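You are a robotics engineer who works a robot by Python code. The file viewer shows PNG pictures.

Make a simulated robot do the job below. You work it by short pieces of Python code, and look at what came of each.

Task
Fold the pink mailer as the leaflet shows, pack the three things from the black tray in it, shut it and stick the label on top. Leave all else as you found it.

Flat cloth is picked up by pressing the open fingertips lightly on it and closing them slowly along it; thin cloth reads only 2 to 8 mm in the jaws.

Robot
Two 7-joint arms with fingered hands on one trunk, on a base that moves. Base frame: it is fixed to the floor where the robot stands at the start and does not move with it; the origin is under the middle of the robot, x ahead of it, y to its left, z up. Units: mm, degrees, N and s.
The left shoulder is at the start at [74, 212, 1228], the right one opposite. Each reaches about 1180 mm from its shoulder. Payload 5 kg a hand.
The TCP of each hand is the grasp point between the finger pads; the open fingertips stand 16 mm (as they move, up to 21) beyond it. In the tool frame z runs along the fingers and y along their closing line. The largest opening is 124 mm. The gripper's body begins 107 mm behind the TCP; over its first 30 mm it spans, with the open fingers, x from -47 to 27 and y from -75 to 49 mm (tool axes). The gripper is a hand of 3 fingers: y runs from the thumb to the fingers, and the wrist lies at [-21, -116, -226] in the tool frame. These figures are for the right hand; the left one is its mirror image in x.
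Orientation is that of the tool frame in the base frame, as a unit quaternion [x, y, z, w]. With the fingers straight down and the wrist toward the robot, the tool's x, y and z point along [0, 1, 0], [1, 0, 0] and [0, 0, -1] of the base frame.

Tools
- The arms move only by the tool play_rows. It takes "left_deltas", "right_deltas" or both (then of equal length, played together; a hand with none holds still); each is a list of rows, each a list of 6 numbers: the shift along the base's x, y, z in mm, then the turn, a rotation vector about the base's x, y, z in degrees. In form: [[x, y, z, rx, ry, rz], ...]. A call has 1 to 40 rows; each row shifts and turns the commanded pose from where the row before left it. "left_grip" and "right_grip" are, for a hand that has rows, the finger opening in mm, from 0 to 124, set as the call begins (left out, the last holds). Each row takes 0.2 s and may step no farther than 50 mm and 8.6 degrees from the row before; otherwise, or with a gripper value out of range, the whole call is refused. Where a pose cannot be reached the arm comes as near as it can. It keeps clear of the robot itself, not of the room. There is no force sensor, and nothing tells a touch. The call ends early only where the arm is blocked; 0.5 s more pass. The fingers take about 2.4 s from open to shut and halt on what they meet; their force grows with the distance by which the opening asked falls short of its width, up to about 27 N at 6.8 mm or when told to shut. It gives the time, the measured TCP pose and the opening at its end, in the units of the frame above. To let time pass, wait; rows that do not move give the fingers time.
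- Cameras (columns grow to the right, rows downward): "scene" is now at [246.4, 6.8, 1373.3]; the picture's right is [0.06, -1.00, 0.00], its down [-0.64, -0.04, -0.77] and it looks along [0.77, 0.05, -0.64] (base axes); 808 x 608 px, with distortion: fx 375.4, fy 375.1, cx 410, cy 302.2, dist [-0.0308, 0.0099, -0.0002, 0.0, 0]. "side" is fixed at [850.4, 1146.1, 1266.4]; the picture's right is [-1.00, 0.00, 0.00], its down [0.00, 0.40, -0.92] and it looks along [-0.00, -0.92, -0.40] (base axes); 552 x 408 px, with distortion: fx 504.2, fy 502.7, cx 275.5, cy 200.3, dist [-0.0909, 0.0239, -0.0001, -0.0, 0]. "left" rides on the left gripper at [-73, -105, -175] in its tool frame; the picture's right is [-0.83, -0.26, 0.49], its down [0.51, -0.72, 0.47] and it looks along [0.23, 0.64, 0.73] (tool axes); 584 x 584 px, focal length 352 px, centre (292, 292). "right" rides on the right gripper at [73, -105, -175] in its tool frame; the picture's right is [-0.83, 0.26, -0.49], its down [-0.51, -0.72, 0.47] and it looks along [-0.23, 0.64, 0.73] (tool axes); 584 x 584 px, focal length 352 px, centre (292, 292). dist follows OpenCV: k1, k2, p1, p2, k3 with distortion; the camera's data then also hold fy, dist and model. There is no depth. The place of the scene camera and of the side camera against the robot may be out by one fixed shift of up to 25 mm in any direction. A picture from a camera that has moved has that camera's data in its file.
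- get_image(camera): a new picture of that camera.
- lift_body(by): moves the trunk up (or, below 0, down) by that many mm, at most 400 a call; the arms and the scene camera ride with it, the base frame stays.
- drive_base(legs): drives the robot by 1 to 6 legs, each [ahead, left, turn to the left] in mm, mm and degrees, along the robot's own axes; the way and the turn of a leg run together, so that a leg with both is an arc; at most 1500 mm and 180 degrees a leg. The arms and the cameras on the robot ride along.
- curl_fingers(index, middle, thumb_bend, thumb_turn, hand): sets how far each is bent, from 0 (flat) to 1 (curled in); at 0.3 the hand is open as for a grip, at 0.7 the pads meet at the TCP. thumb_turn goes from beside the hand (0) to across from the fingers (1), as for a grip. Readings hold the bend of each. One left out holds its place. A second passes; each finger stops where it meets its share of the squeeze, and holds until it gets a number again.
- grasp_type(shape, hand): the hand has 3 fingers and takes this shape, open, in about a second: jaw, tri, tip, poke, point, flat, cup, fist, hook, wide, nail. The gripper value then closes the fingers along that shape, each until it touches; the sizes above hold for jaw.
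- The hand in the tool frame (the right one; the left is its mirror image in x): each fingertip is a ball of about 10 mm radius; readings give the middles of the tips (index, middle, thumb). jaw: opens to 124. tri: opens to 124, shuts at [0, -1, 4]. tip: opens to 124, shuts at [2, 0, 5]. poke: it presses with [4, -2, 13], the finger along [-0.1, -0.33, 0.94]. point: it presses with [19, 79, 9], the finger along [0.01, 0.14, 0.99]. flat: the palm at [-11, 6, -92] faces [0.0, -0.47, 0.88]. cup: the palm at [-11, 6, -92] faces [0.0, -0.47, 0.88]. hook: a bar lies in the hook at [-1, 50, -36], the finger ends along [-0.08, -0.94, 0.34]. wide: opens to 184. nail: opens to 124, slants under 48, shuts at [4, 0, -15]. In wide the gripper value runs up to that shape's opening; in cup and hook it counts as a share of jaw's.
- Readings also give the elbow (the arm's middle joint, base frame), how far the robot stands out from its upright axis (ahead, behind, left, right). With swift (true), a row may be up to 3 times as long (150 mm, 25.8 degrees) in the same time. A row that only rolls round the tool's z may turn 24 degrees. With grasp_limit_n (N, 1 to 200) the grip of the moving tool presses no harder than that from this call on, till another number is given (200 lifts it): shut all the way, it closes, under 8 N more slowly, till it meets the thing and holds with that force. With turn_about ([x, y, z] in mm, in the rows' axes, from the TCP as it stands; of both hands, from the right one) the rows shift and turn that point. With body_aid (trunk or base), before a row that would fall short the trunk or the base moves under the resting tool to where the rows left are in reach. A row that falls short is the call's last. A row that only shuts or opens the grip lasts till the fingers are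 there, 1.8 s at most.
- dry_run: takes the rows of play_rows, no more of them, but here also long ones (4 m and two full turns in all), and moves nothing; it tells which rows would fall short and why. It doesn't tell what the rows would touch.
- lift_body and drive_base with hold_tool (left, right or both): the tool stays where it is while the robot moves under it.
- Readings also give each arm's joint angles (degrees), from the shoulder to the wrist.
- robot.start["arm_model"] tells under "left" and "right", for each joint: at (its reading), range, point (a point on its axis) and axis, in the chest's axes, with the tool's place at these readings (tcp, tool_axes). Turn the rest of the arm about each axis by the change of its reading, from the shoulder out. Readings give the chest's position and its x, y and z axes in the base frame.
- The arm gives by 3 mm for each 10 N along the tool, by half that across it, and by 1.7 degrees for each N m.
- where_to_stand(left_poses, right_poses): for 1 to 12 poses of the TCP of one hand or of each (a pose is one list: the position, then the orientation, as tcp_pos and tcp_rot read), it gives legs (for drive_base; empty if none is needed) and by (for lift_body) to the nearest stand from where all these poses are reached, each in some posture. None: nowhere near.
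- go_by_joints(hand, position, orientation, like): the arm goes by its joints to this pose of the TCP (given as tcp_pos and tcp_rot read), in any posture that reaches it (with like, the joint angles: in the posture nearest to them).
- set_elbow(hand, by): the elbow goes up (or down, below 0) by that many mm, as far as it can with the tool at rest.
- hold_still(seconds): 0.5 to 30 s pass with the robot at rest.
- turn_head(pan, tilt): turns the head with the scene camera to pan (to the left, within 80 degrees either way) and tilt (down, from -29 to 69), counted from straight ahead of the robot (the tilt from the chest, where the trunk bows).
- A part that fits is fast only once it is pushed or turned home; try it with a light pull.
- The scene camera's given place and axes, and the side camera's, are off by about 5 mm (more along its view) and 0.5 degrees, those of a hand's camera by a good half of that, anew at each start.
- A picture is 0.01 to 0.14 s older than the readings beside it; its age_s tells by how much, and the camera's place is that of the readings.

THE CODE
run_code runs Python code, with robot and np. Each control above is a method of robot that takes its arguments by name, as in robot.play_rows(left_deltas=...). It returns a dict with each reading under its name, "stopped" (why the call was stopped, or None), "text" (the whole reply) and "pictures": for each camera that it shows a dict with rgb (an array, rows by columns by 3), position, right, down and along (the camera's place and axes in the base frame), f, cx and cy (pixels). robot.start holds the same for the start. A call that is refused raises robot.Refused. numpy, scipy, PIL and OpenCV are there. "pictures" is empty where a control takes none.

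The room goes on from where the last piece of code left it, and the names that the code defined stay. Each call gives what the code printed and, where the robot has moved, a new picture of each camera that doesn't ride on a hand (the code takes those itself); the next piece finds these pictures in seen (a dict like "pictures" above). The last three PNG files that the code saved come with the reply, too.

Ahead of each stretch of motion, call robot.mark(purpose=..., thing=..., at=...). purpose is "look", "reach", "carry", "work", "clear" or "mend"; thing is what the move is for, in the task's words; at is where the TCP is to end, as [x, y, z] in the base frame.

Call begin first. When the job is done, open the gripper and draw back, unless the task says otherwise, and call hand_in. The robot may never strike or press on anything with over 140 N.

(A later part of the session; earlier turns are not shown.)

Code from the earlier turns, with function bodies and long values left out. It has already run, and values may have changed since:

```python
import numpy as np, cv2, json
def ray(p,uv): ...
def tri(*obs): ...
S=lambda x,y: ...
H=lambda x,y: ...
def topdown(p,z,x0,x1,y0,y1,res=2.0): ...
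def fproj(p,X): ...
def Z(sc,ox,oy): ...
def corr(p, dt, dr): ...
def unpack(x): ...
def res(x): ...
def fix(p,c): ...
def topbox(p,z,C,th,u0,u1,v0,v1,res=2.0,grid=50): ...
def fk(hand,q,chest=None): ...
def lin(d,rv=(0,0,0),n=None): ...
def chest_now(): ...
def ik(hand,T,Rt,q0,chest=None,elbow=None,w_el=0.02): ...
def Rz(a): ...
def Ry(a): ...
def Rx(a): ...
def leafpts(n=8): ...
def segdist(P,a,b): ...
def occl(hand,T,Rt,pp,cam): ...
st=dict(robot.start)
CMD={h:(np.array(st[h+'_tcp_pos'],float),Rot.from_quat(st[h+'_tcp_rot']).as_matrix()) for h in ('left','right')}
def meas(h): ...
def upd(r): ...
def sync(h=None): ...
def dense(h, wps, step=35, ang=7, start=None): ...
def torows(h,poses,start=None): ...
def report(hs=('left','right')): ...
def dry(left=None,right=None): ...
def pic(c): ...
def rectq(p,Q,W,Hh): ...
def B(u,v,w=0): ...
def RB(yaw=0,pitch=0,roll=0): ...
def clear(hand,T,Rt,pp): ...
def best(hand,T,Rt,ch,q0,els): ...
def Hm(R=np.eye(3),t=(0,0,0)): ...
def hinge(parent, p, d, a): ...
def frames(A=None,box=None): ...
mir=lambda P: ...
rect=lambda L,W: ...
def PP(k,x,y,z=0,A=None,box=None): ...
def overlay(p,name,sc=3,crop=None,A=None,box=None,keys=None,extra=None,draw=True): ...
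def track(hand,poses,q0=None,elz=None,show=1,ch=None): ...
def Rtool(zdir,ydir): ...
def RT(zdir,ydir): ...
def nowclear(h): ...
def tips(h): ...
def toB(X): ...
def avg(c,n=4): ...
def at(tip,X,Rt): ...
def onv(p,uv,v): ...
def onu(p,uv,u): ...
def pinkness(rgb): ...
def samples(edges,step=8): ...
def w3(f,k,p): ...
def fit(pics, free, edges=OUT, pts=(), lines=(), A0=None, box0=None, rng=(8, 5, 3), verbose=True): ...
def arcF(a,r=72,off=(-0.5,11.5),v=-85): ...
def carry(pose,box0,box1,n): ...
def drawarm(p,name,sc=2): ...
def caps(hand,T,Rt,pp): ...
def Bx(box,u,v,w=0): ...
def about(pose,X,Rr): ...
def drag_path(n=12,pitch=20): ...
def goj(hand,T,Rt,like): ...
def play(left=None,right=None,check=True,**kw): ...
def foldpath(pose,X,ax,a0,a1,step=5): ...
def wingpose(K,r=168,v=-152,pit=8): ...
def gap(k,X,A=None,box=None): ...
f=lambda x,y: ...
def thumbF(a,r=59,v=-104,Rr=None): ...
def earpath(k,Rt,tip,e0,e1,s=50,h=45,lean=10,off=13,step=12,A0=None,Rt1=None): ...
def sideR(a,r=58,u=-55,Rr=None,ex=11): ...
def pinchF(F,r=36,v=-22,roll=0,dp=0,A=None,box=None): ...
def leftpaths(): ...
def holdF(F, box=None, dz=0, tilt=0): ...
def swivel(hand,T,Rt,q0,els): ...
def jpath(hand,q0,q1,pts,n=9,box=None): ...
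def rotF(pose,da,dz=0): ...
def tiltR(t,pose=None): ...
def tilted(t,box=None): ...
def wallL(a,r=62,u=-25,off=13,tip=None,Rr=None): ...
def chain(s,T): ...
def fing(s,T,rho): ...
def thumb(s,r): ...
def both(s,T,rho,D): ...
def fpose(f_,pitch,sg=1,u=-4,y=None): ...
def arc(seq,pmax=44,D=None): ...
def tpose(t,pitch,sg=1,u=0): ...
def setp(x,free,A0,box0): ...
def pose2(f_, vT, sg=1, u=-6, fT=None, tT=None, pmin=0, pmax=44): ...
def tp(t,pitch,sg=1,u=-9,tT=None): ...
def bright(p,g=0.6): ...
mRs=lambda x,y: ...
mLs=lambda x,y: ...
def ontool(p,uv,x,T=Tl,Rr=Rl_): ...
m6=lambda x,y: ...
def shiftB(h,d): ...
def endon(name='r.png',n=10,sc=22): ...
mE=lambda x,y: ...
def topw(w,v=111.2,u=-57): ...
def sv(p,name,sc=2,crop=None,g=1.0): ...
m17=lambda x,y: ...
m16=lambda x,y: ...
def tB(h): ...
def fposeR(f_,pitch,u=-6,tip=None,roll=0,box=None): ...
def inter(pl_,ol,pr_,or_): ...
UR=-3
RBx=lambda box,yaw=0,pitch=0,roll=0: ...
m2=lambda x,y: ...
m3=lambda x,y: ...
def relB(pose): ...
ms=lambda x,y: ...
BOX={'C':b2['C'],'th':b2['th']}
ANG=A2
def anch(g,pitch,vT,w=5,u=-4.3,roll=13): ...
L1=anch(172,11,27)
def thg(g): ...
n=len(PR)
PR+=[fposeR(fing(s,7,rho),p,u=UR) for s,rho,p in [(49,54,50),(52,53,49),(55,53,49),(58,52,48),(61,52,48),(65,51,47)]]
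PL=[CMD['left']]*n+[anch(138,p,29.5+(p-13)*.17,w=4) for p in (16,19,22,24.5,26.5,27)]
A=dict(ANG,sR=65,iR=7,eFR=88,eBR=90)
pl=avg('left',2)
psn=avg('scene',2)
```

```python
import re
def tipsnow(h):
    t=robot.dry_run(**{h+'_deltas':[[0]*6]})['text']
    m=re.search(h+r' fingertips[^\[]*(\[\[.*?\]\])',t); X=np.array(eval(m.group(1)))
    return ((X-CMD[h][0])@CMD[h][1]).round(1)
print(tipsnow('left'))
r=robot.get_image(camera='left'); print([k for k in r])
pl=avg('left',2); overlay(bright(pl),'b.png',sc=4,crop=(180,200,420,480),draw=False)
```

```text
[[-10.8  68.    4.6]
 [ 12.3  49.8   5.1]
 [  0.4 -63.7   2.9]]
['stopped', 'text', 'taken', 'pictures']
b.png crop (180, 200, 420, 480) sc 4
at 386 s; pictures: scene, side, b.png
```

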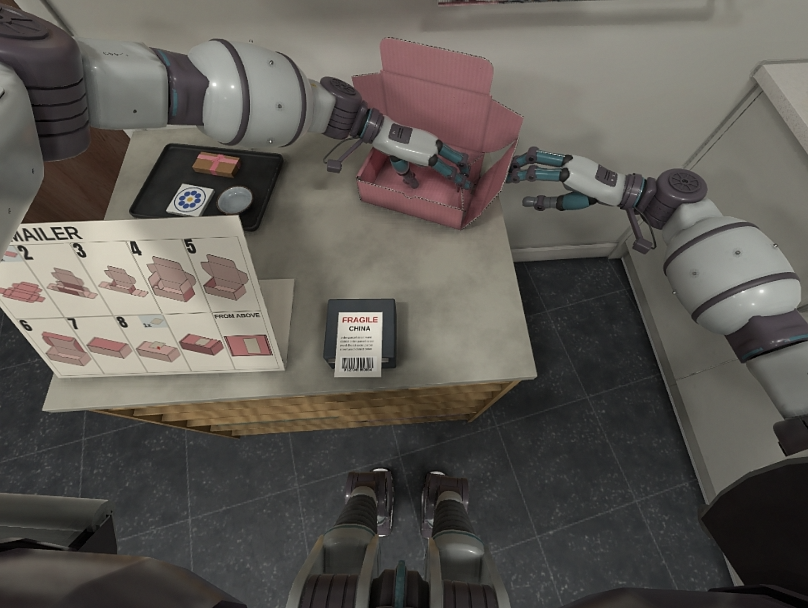

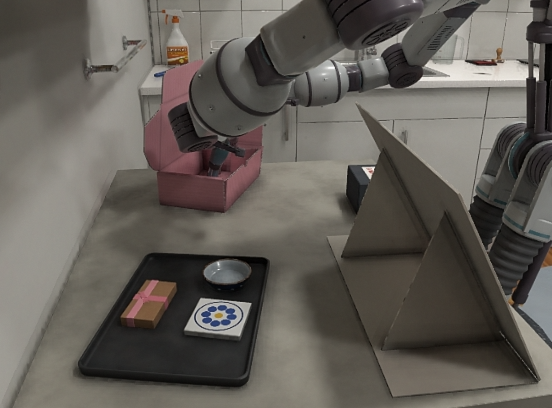

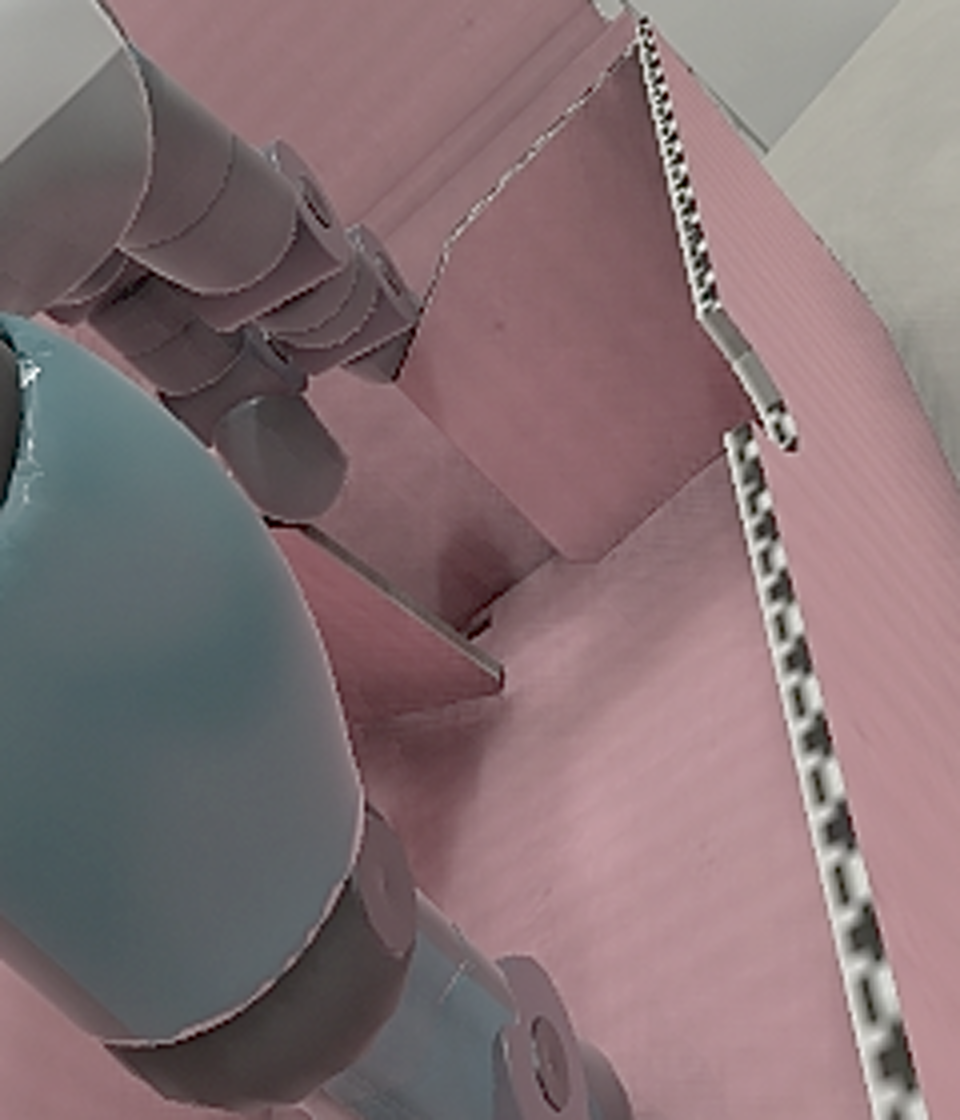

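```python
tA=np.array([1.5,-62.5,3.3])
c=(Rz(-BOX['th'])@(CMD['left'][0]+CMD['left'][1]@tA-BOX['C'])); print(c)
PL=[at(tA,B(c[0],c[1]+dv,c[2]+dw),RB(-90,p,13)) for p,dv,dw in [(30,.5,.2),(33,1,.5),(35,1.5,.7)]]
robot.mark(purpose='work',thing='floor of the pink mailer, to hold it down',at=[float(x) for x in PL[-1][0]])
r=play(left=PL)
print(tB('left'),st['left_fingertips'],nowclear('left'))
pl=avg('left',2); overlay(bright(pl),'b.png',sc=3,crop=(150,150,450,520),draw=False)
psn=avg('scene',2); overlay(psn,'a.png',sc=None,A=A)
```

```text
[-1.4 15.1  7.4]
left tcp [982.5 -10.8 875.5] err [-2.1 -0.   6.2] [ 0.8 -0.5 -0.2] grip 114.7 elbow [718.9, 428.7, 1234.7] q [80.3, 28.3, -110.6, 66.0, -1.0, 51.2, 51.1]
[[-12.5 -94.7  86.6]
 [  9.9 -91.1  90.5]
 [  0.3  17.7  14. ]] [[-7.8, 69.7, 4.4], [15.2, 68.8, 4.4], [4.7, -64.1, 4.3]] {'leaf': (79, 'upper')}
b.png crop (150, 150, 450, 520) sc 3
a.png crop (332, 18, 544, 249) sc 5.195
at 387 s; pictures: scene, side, b.png, a.png
```

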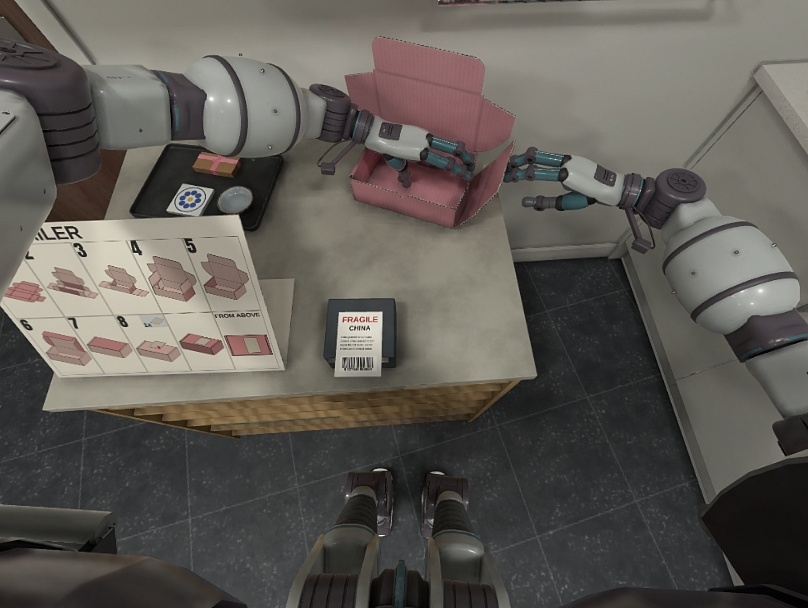

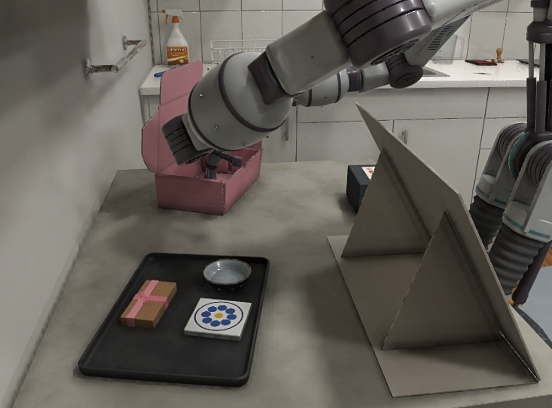

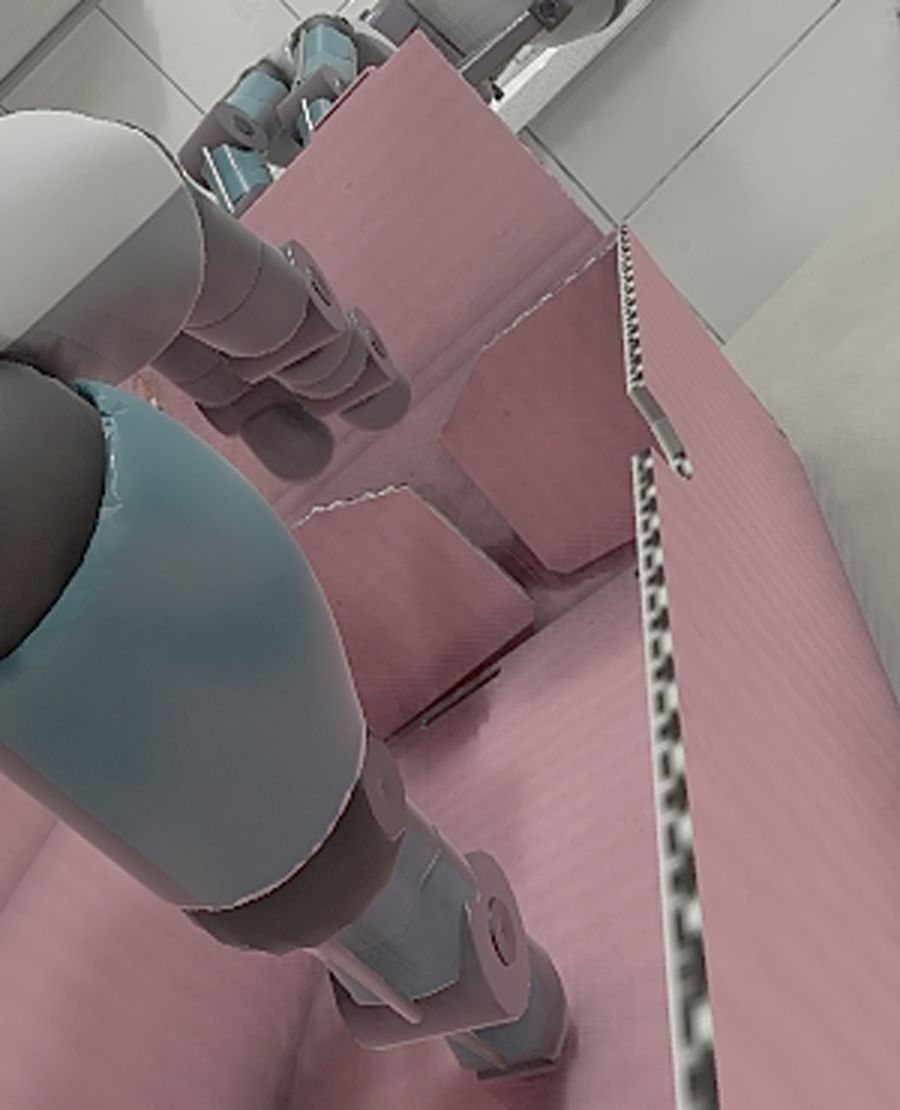

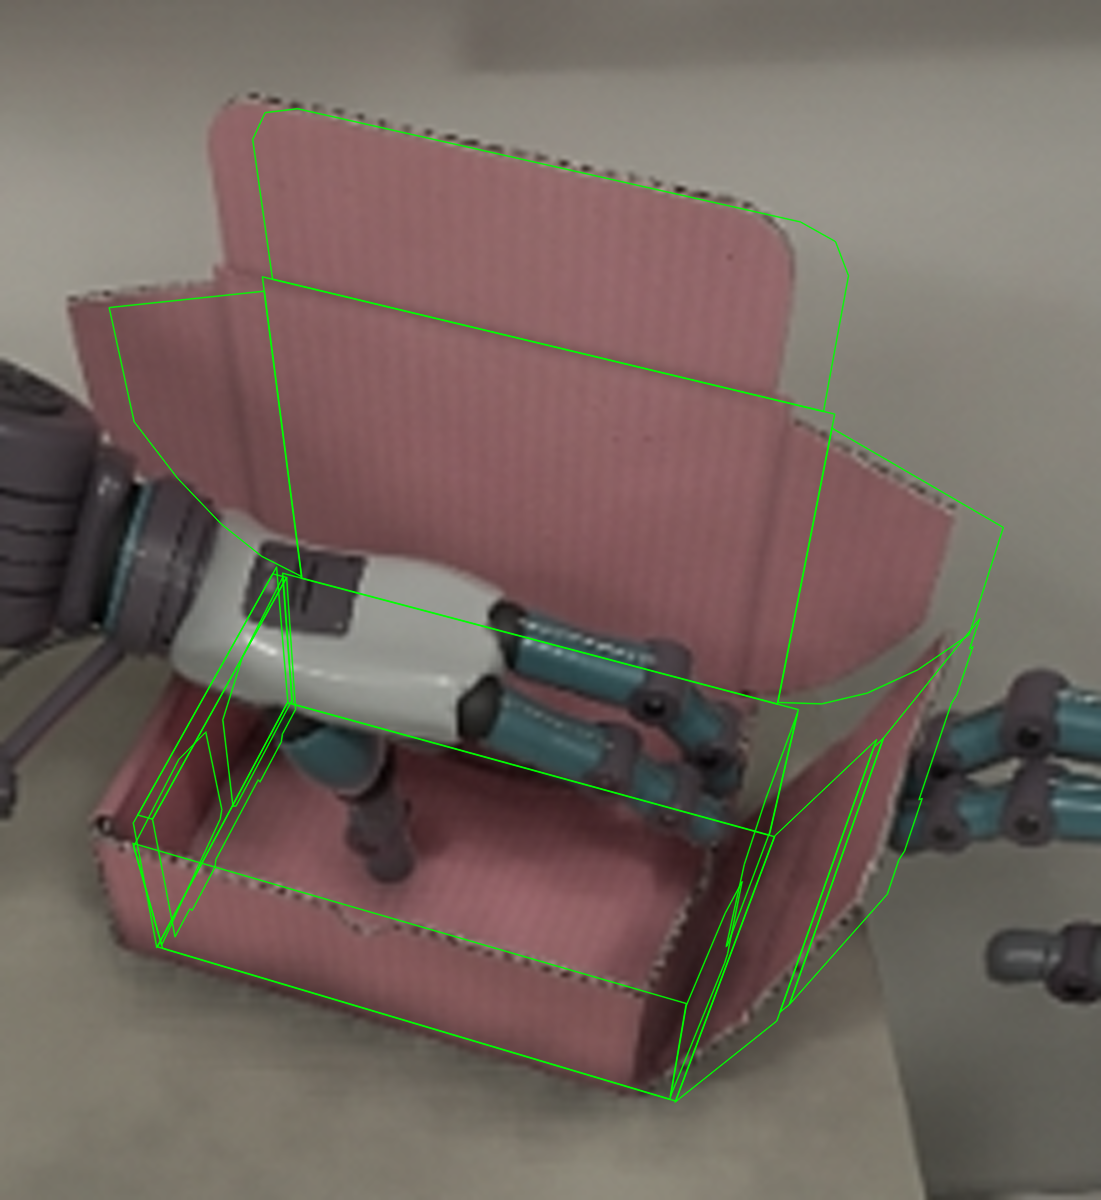

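```python
tl=tipsnow('left'); print(tl)
pr=avg('right',2)
f1=overlay(bright(pr),'c.png',sc=3,crop=(100,100,484,484),draw=False)
ms=lambda x,y:(332+(x+.5)/5.195-.5,18+(y+.5)/5.195-.5)
mb=lambda x,y:(150+(x+.5)/3-.5,150+(y+.5)/3-.5)
pts=[(psn,'F',(0,-116),ms(122,940)),(psn,'F',(0,116),ms(636,1088)),(psn,'F',(74.5,116),ms(645,993)),(psn,'iR',(73,71.5),ms(943,635)),(psn,'iR',(73,-71.5),ms(860,905)),
(pl,'F',(74.5,116),mb(622,228)),(pl,'iR',(73,-71.5),mb(417,29)),(pl,'eFR',(72,-57),mb(442,437)),(pl,'eFR',(70.5,-4),mb(550,572)),(pl,'eBR',(72,57),mb(408,486)),(pl,'eBR',(70.5,4),mb(533,610))]
b0={'C':BOX['C']+np.array([4,15,0]),'th':BOX['th']}
A2,b2=fit([],['x','y','th','F','K','eFR','eBR','sR','iR'],edges={},pts=pts,A0=dict(ANG,sR=60,iR=7,eFR=85,eBR=88),box0=b0)
A2,b2=fit([psn],['x','y','th','roll','F','K','eFR','eBR','sR','iR','lid','tuck'],edges={'tuck': [(0, 1), (3, 4), (6, 7)], 'wR': [(4, 5), (5, 6)],'wL':[(5,6)]},pts=pts,A0=A2,box0=b2)
print(b2.get('roll'))
overlay(psn,'a.png',sc=None,A=A2,box=b2)
overlay(bright(pr),'c.png',sc=3,crop=(100,100,484,484),A=A2,box=b2,keys=['sR','tR','iR','F'])
print(gap('iR',tips('right'),A2,b2).round(1), gap('floor',CMD['left'][0]+tl@CMD['left'][1].T,A2,b2).round(1))
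```

```text
[[-10.4  77.   -0.6]
 [ 12.1  76.8   1.9]
 [ -1.9 -86.   -6.8]]
c.png crop (100, 100, 484, 484) sc 3
pose [1001.6   36.6  823. ] -16.25 {'F': 84.3, 'K': 89.8, 'eFR': 80.3, 'eBR': 75.4, 'sR': 62.7, 'iR': 6.5} rms 0.64 []
[ 0.7  0.5 -0.6 -0.2  0.4 -1.   0.9 -4.  -0.3 -3.2  0.5  0.4  0.5  0.2 -1.4 -1.4  4.1  0.5 -0.2 -1.   0.3  0.4]
pose [1001.6   36.6  823. ] -16.26 {'F': 84.8, 'K': 89.6, 'eFR': 78.9, 'eBR': 74.6, 'sR': 66.1, 'iR': 0.5, 'lid': 8.2, 'tuck': 0.3} rms 0.22 [55]
0.17208367210180986
a.png crop (323, 16, 535, 247) sc 5.195
c.png crop (100, 100, 484, 484) sc 3
[[ 57.2 -16.8 -22.6]
 [ 55.2  10.9 -25.7]
 [ 28.4  -9.7 -92.8]] [[ -14.2 -113.9   89.4]
 [   8.3 -112.5   91.4]
 [  -5.5   23.8    2. ]]
at 389 s; pictures: scene, side, a.png, c.png
```

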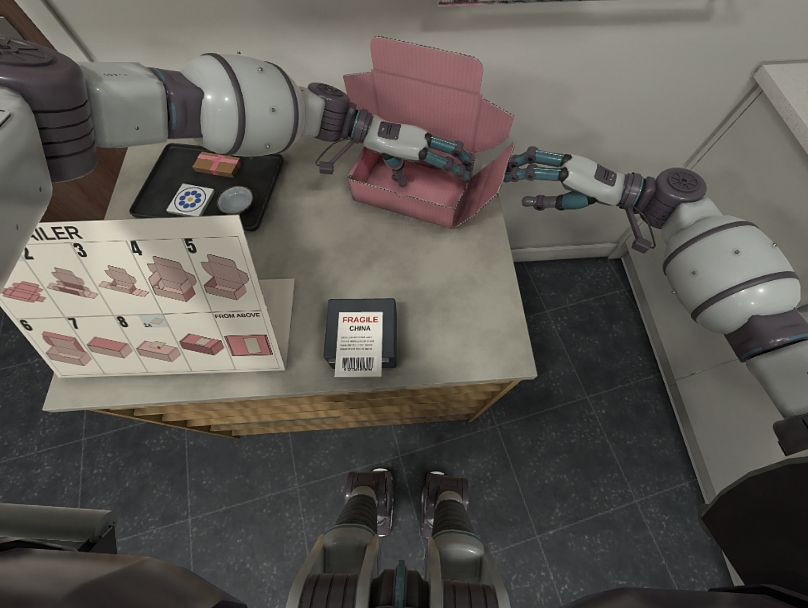

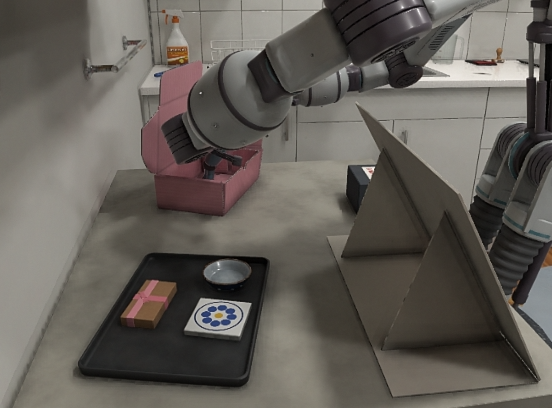

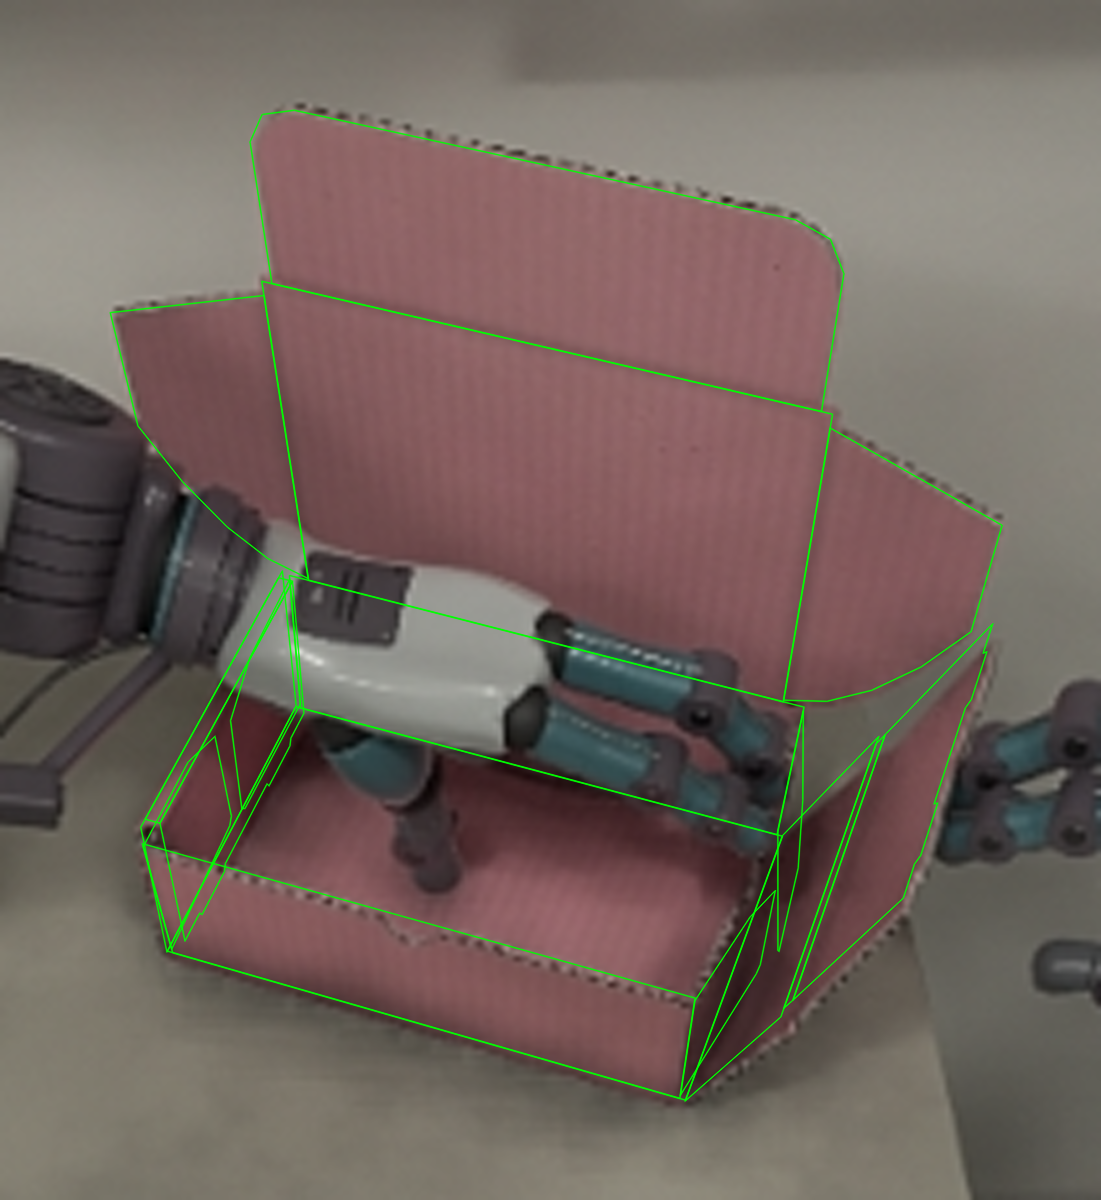

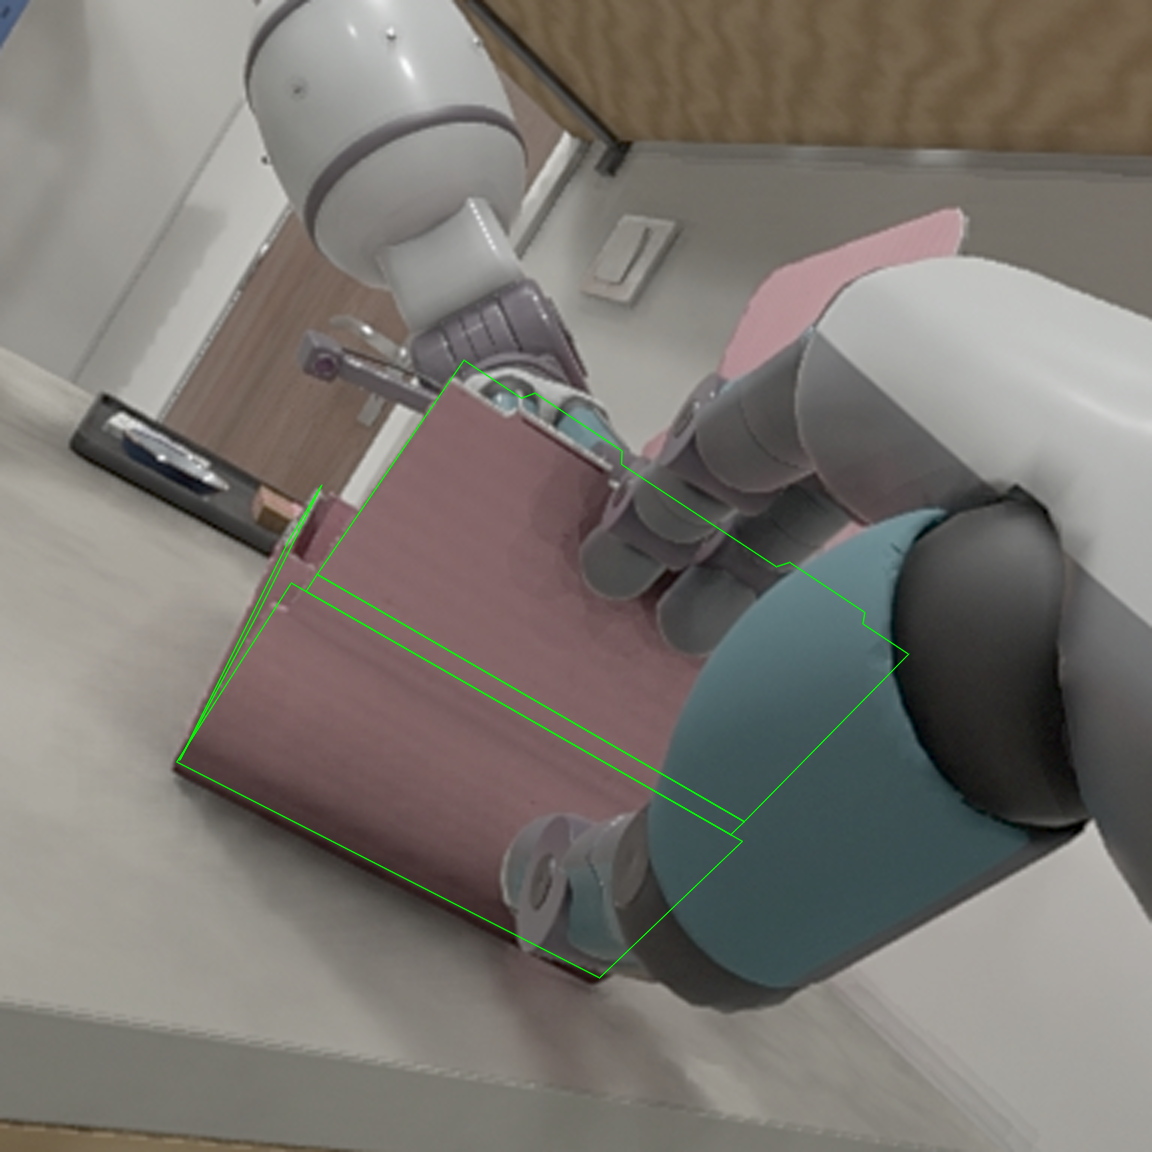

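```python
BOX={'C':b2['C'],'th':b2['th']}; ANG=dict(A2,sR=59,iR=9,eFR=84,eBR=88)
def thy(y):
    return np.array([0,y,np.interp(-y,[10,40,64,72,102],[4,4.3,3.5,2.5,-16.5])])
def anchy(y,pitch,vT,w=5,u=-2,roll=13): return at(thy(y),B(u,vT,w),RB(-90,pitch,roll))
print(relB(CMD['left']),relB(anchy(-84,35,23,4.5)),relB(CMD['right']))
PL=[anchy(y,p,vT,w) for y,p,vT,w in [(-80,34,23,5),(-75,32.5,23.5,6),(-70,31,24,6.5),(-65,29.5,24.5,7),(-62,28,25,7)]]
PR=dense('right',[fposeR(fing(63,9,51),47,u=UR)+(4,)])
robot.mark(purpose='work',thing='floor of the pink mailer, to hold it down',at=[float(x) for x in PL[-1][0]])
r=play(left=PL,right=PR[:5],lg=104)
print(tB('left'),st['left_fingertips'],nowclear('left'))
psn=avg('scene',2); overlay(psn,'a.png',sc=None,A=dict(ANG,sR=63)); print(tipsnow('left'))
```

```text
(array([ -3.1, -50.2,  46.3]), array([-90.8, -35. ,  13. ])) (array([ -0.9, -48.7,  48.6]), array([-90., -35.,  13.])) (array([  -8.7, -240.9,   77.5]), array([ 89.2, -47. ,   0. ]))
left tcp [989.5  10.2 867.2] err [-1.5 -0.2  5. ] [ 1.  -0.4  0.1] grip 104.0 elbow [724.9, 437.7, 1257.5] q [83.8, 29.3, -114.4, 69.0, -4.5, 45.9, 53.9]
right tcp [ 931.5 -177.7  898.8] err [-0.4  1.  -0.5] [ 0.2  0.1 -0.5] grip 63.4 elbow [450.0, -493.4, 1034.6] q [25.8, 41.3, -25.6, 82.1, 130.9, -59.4, -92.5]
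[[-10.7 -86.   65.1]
 [ 11.2 -83.5  70.8]
 [ -2.2  21.4  13.9]] [[-8.0, 60.5, 5.7], [14.7, 60.9, 4.6], [1.0, -58.4, 4.6]] {'leaf': (99, 'fore')}
a.png crop (323, 16, 535, 247) sc 5.195
[[-10.7  61.3   4.5]
 [ 12.3  61.6   4.1]
 [ -0.4 -61.2   2.7]]
at 391 s; pictures: scene, side, a.png
```

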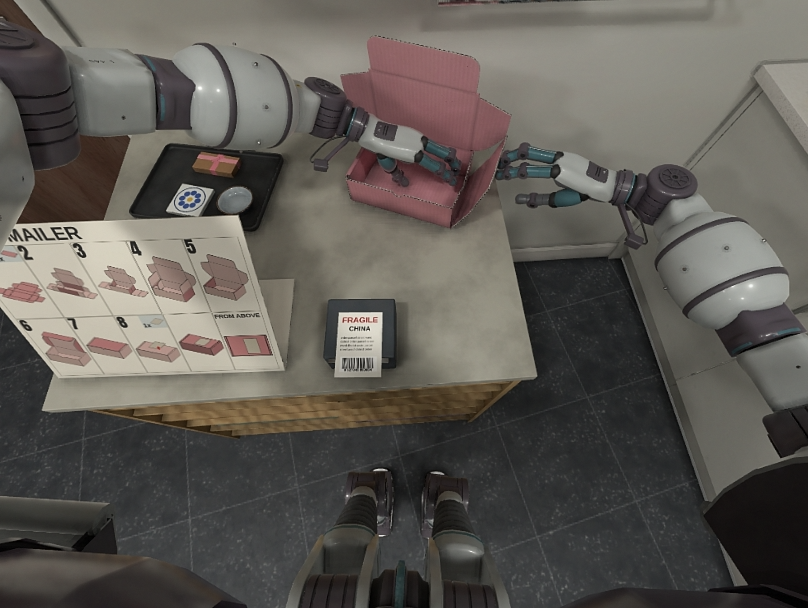

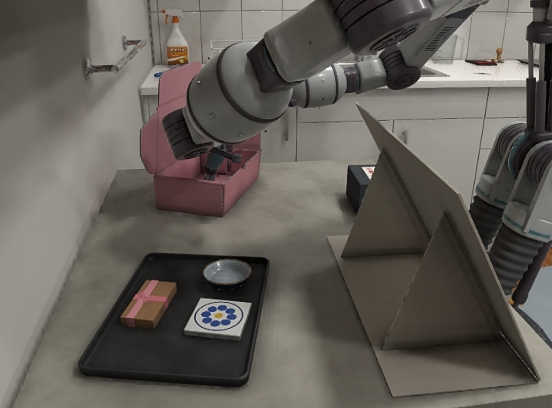

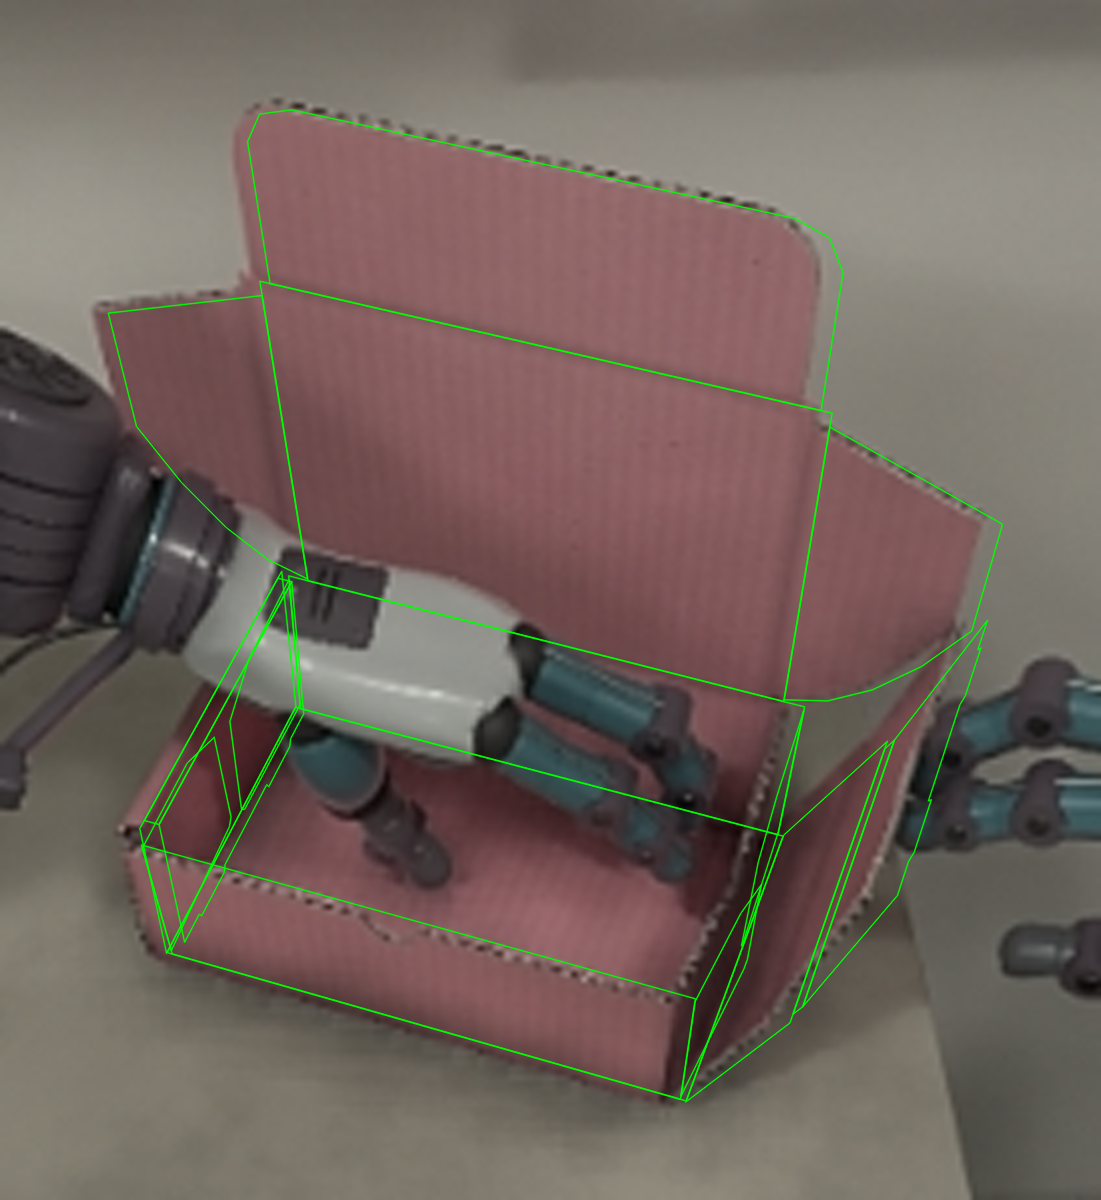

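```python
ys=np.linspace(-60,-15.5,10)[1:]
PL=[anchy(y,28-12*(i+1)/9,24.5+3*(i+1)/9,7-0.5*(i+1)/9) for i,y in enumerate(ys)]+[anchy(-15.5,16,27.5,6.5)]
BOX={'C':B(0,7,0),'th':BOX['th']}
PR=dense('right',[fposeR(fing(74,9,50),46,u=UR)+(3.5,)])
print(len(PR)); o=track('left',PL,show=9)
robot.mark(purpose='work',thing='right side wall of the pink mailer',at=[float(x) for x in PR[-1][0]])
r=play(left=PL,right=PR,lg=10)
print(tB('left'),st['left_fingertips'],tB('right'),nowclear('left'))
A=dict(ANG,sR=74)
ps={c:avg(c,2) for c in ['scene','left','right']}
pl,pr,psn=ps['left'],ps['right'],ps['scene']
overlay(psn,'a.png',sc=None,A=A)
overlay(bright(pl),'b.png',sc=3,crop=(150,100,500,450),A=A,keys=['sR','tR','iR','F','eFR','eBR'])
overlay(bright(pr),'c.png',sc=3,crop=(100,100,484,484),A=A,keys=['sR','tR','iR','F'])
```

```text
10
0 [993.  16. 858.] [  83.   29. -115.   67.   -4.   47.   53.] 0.0 [ 720.  433. 1253.] {'leaf': (97, 'fore')}
9 [1003.   51.  838.] [  87.   29. -119.   68.  -12.   42.   58.] 0.0 [ 726.  433. 1277.] {'leaf': (115, 'bulb')}
left tcp [1000.4   51.4  845. ] err [-2.2  0.8  7.4] [ 0.3 -0.1  0.3] grip 9.1 elbow [730.5, 437.2, 1285.9] q [88.7, 28.8, -121.3, 69.7, -10.6, 41.4, 58.1]
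right tcp [ 938.7 -150.   907.4] err [-1.7 -0.4 -1.2] [ 0.4 -0.2 -0.3] grip 62.6 elbow [462.3, -492.1, 1033.9] q [27.7, 40.6, -28.1, 83.6, 129.1, -56.6, -90.2]
[[-11.8  -8.9  20.6]
 [ 11.   -6.7  24.5]
 [ -3.4  18.8  16.6]] [[-7.7, 14.8, 4.0], [15.5, 13.8, 4.9], [1.5, -13.0, 2.4]] [[ -16.4 -159.4  125.2]
 [  11.6 -160.7  119.7]
 [  -8.1 -212.8   70.8]] {'leaf': (117, 'bulb')}
a.png crop (320, 15, 531, 246) sc 5.195
b.png crop (150, 100, 500, 450) sc 3
c.png crop (100, 100, 484, 484) sc 3
at 394 s; pictures: scene, side, a.png, b.png, c.png
```

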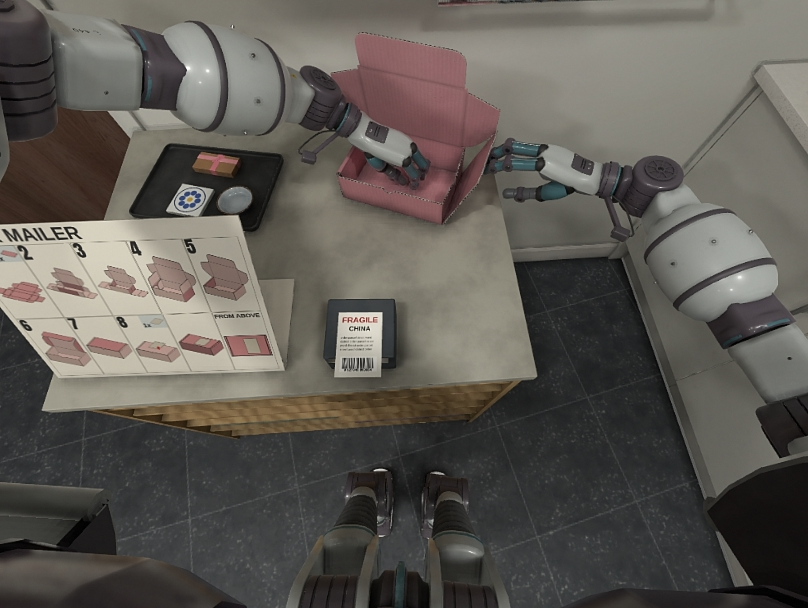

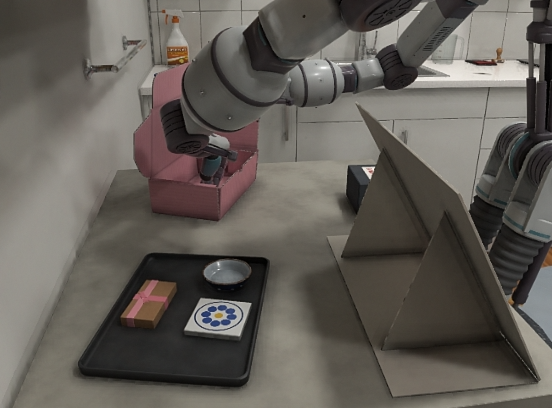

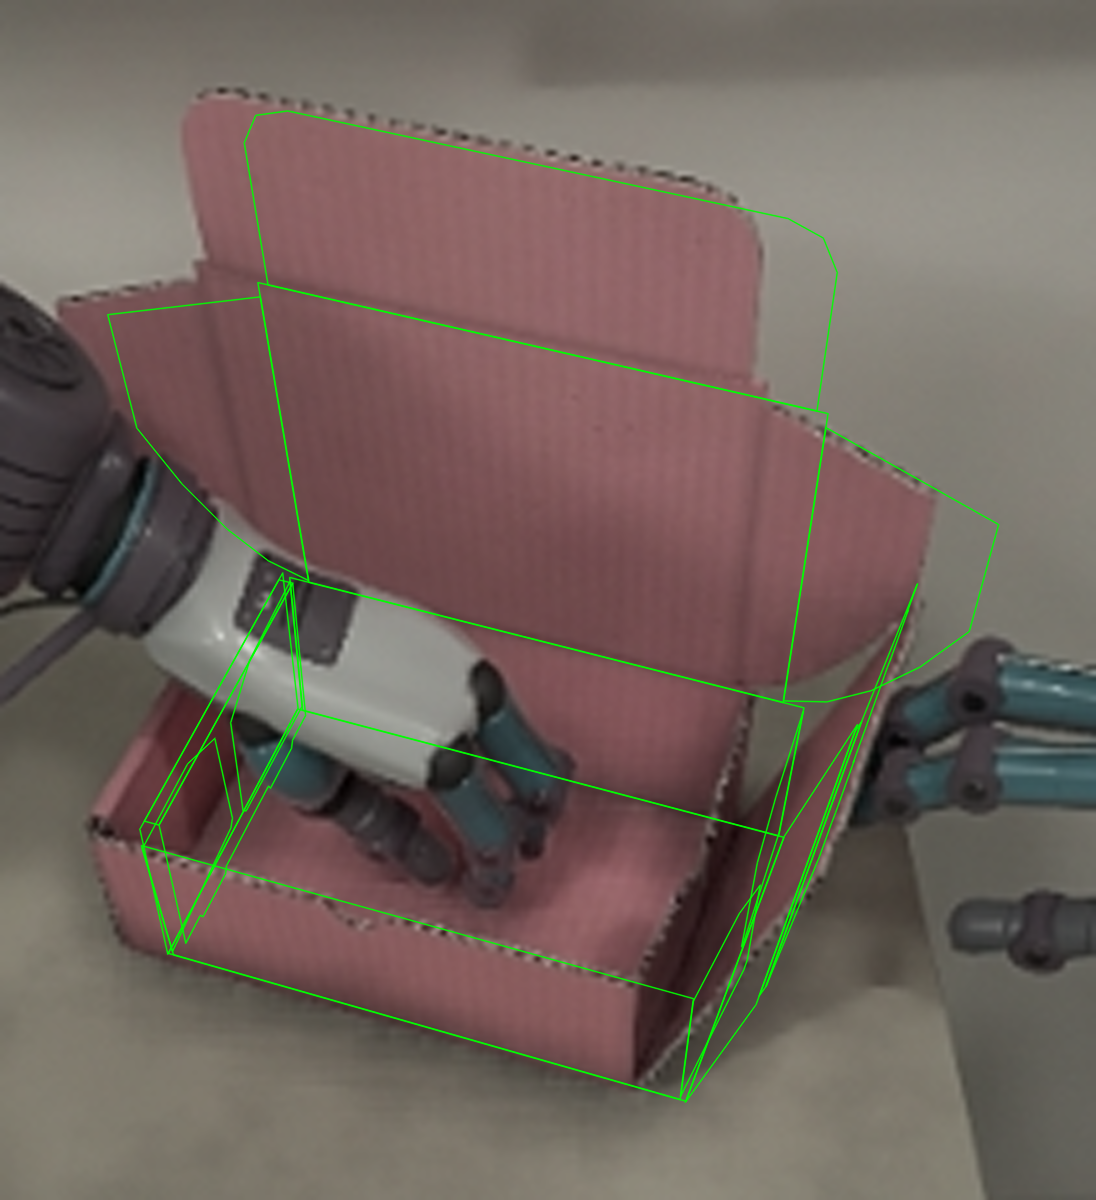

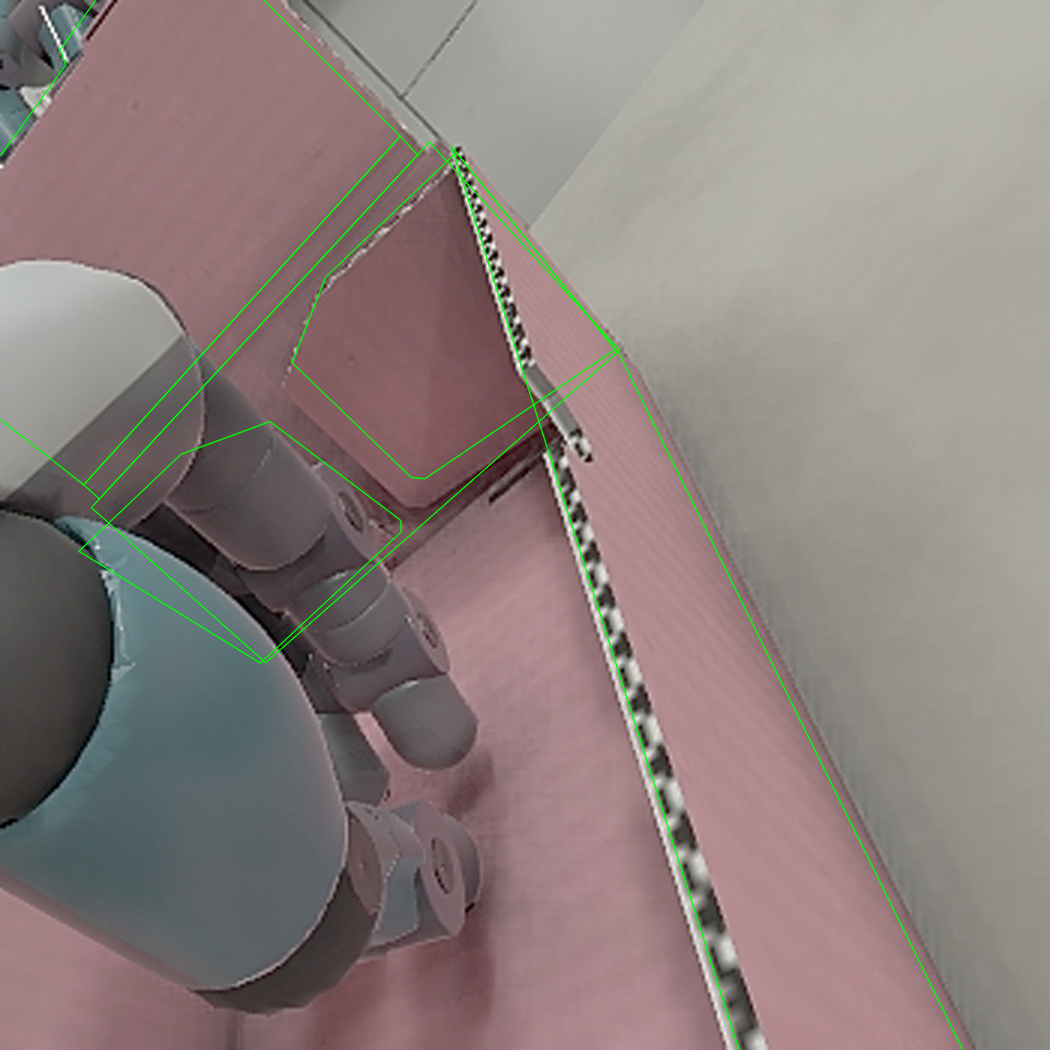

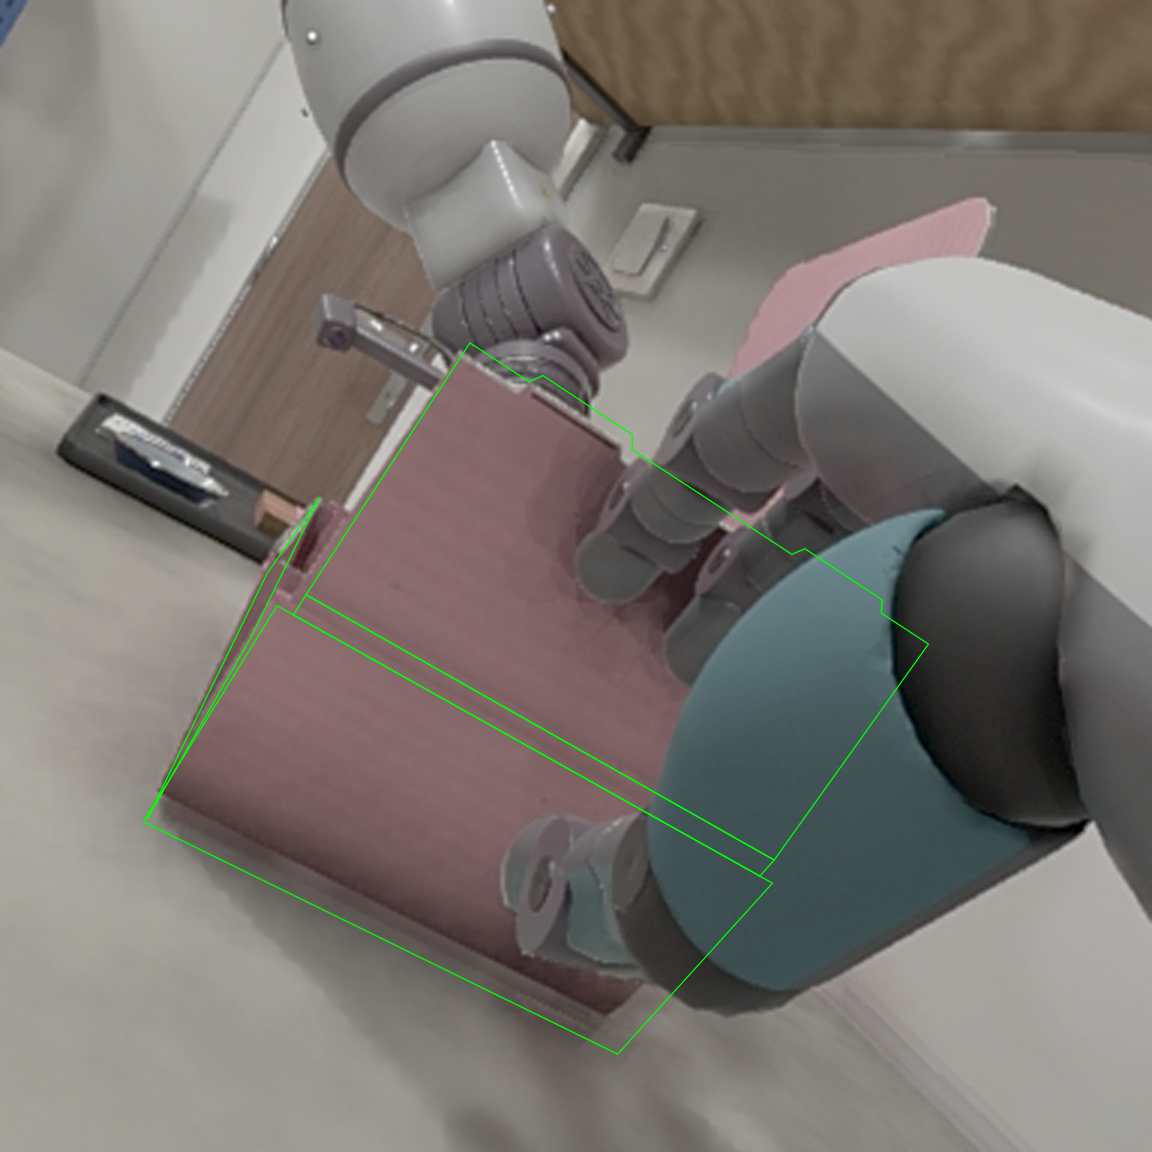

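```python
ms=lambda x,y:(320+(x+.5)/5.195-.5,15+(y+.5)/5.195-.5)
mb=lambda x,y:(150+(x+.5)/3-.5,100+(y+.5)/3-.5)
pts=[(psn,'F',(0,-116),ms(124,943)),(psn,'F',(0,116),ms(634,1080)),(psn,'F',(74.5,116),ms(638,983)),(psn,'iR',(73,-71.5),ms(825,875)),(psn,'sR',(76,-77.5),ms(752,960)),
(pl,'F',(74.5,116),mb(457,152)),(pl,'eFR',(72,-57),mb(285,382)),(pl,'eFR',(70.5,-4),mb(412,507)),(pr,'sR',(0,-77.5),m3(163,790)),(pr,'sR',(0,77.5),m3(605,1012)),(pr,'iR',(73,-71.5),m3(462,355))]
b0={'C':BOX['C']+np.array([6,22,0]),'th':BOX['th']}
A2,b2=fit([psn],['x','y','z','th','roll','F','eFR','sR','iR','lid','tuck','wR'],edges={'tuck': [(0, 1), (3, 4), (6, 7)], 'wR': [(5, 6)],'wL':[(5,6)]},pts=pts,A0=dict(ANG,sR=65),box0=b0)
print(b2['roll'])
psn=avg('scene',8)
overlay(psn,'a.png',sc=14,crop=(450,95,520,180),draw=False)
overlay(psn,'b.png',sc=None,A=A2,box=b2)
print('flap back corner in wing frame',gap('wR',[PP('iR',73,71.5,0,A2,b2),PP('iR',50,72,0,A2,b2)],A2,b2).round(1))
print(gap('floor',tips('left'),A2,b2).round(1),gap('iR',tips('right'),A2,b2).round(1))
T,Rt=meas('left')
for uv in (mb(352,512),mb(428,630)):
    o,d=ray(pl,uv); o=Rt.T@(o-T); d=Rt.T@d; print((o+d*(-21-o[0])/d[0]).round(1))
for uv in (mb(442,868),):
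    o,d=ray(pl,uv); o=Rt.T@(o-T); d=Rt.T@d; print((o+d*(-12-o[0])/d[0]).round(1))
```

```text
pose [1008.7   62.9  824.4] -16.45 {'F': 83.3, 'eFR': 85.6, 'sR': 59.8, 'iR': 16.9, 'lid': 7.5, 'tuck': 1.6, 'wR': 1.6} rms 0.23 [49]
-1.1293460024960962
a.png crop (450, 95, 520, 180) sc 14
b.png crop (309, 12, 519, 243) sc 5.195
flap back corner in wing frame [[69.7 68.1 -4.3]
 [64.4 45.8 -1.9]]
[[-11.1 -29.6  18.6]
 [ 11.7 -27.3  22.5]
 [ -2.8  -1.7  15.1]] [[ 52.6 -15.2 -10.3]
 [ 47.5  12.8 -12.7]
 [ 10.7  -6.7 -74. ]]
[-21.   38.4 -38. ]
[-21.   19.3 -18. ]
[-12.  -30.9 -25.2]
at 394 s; pictures: a.png, b.png
```

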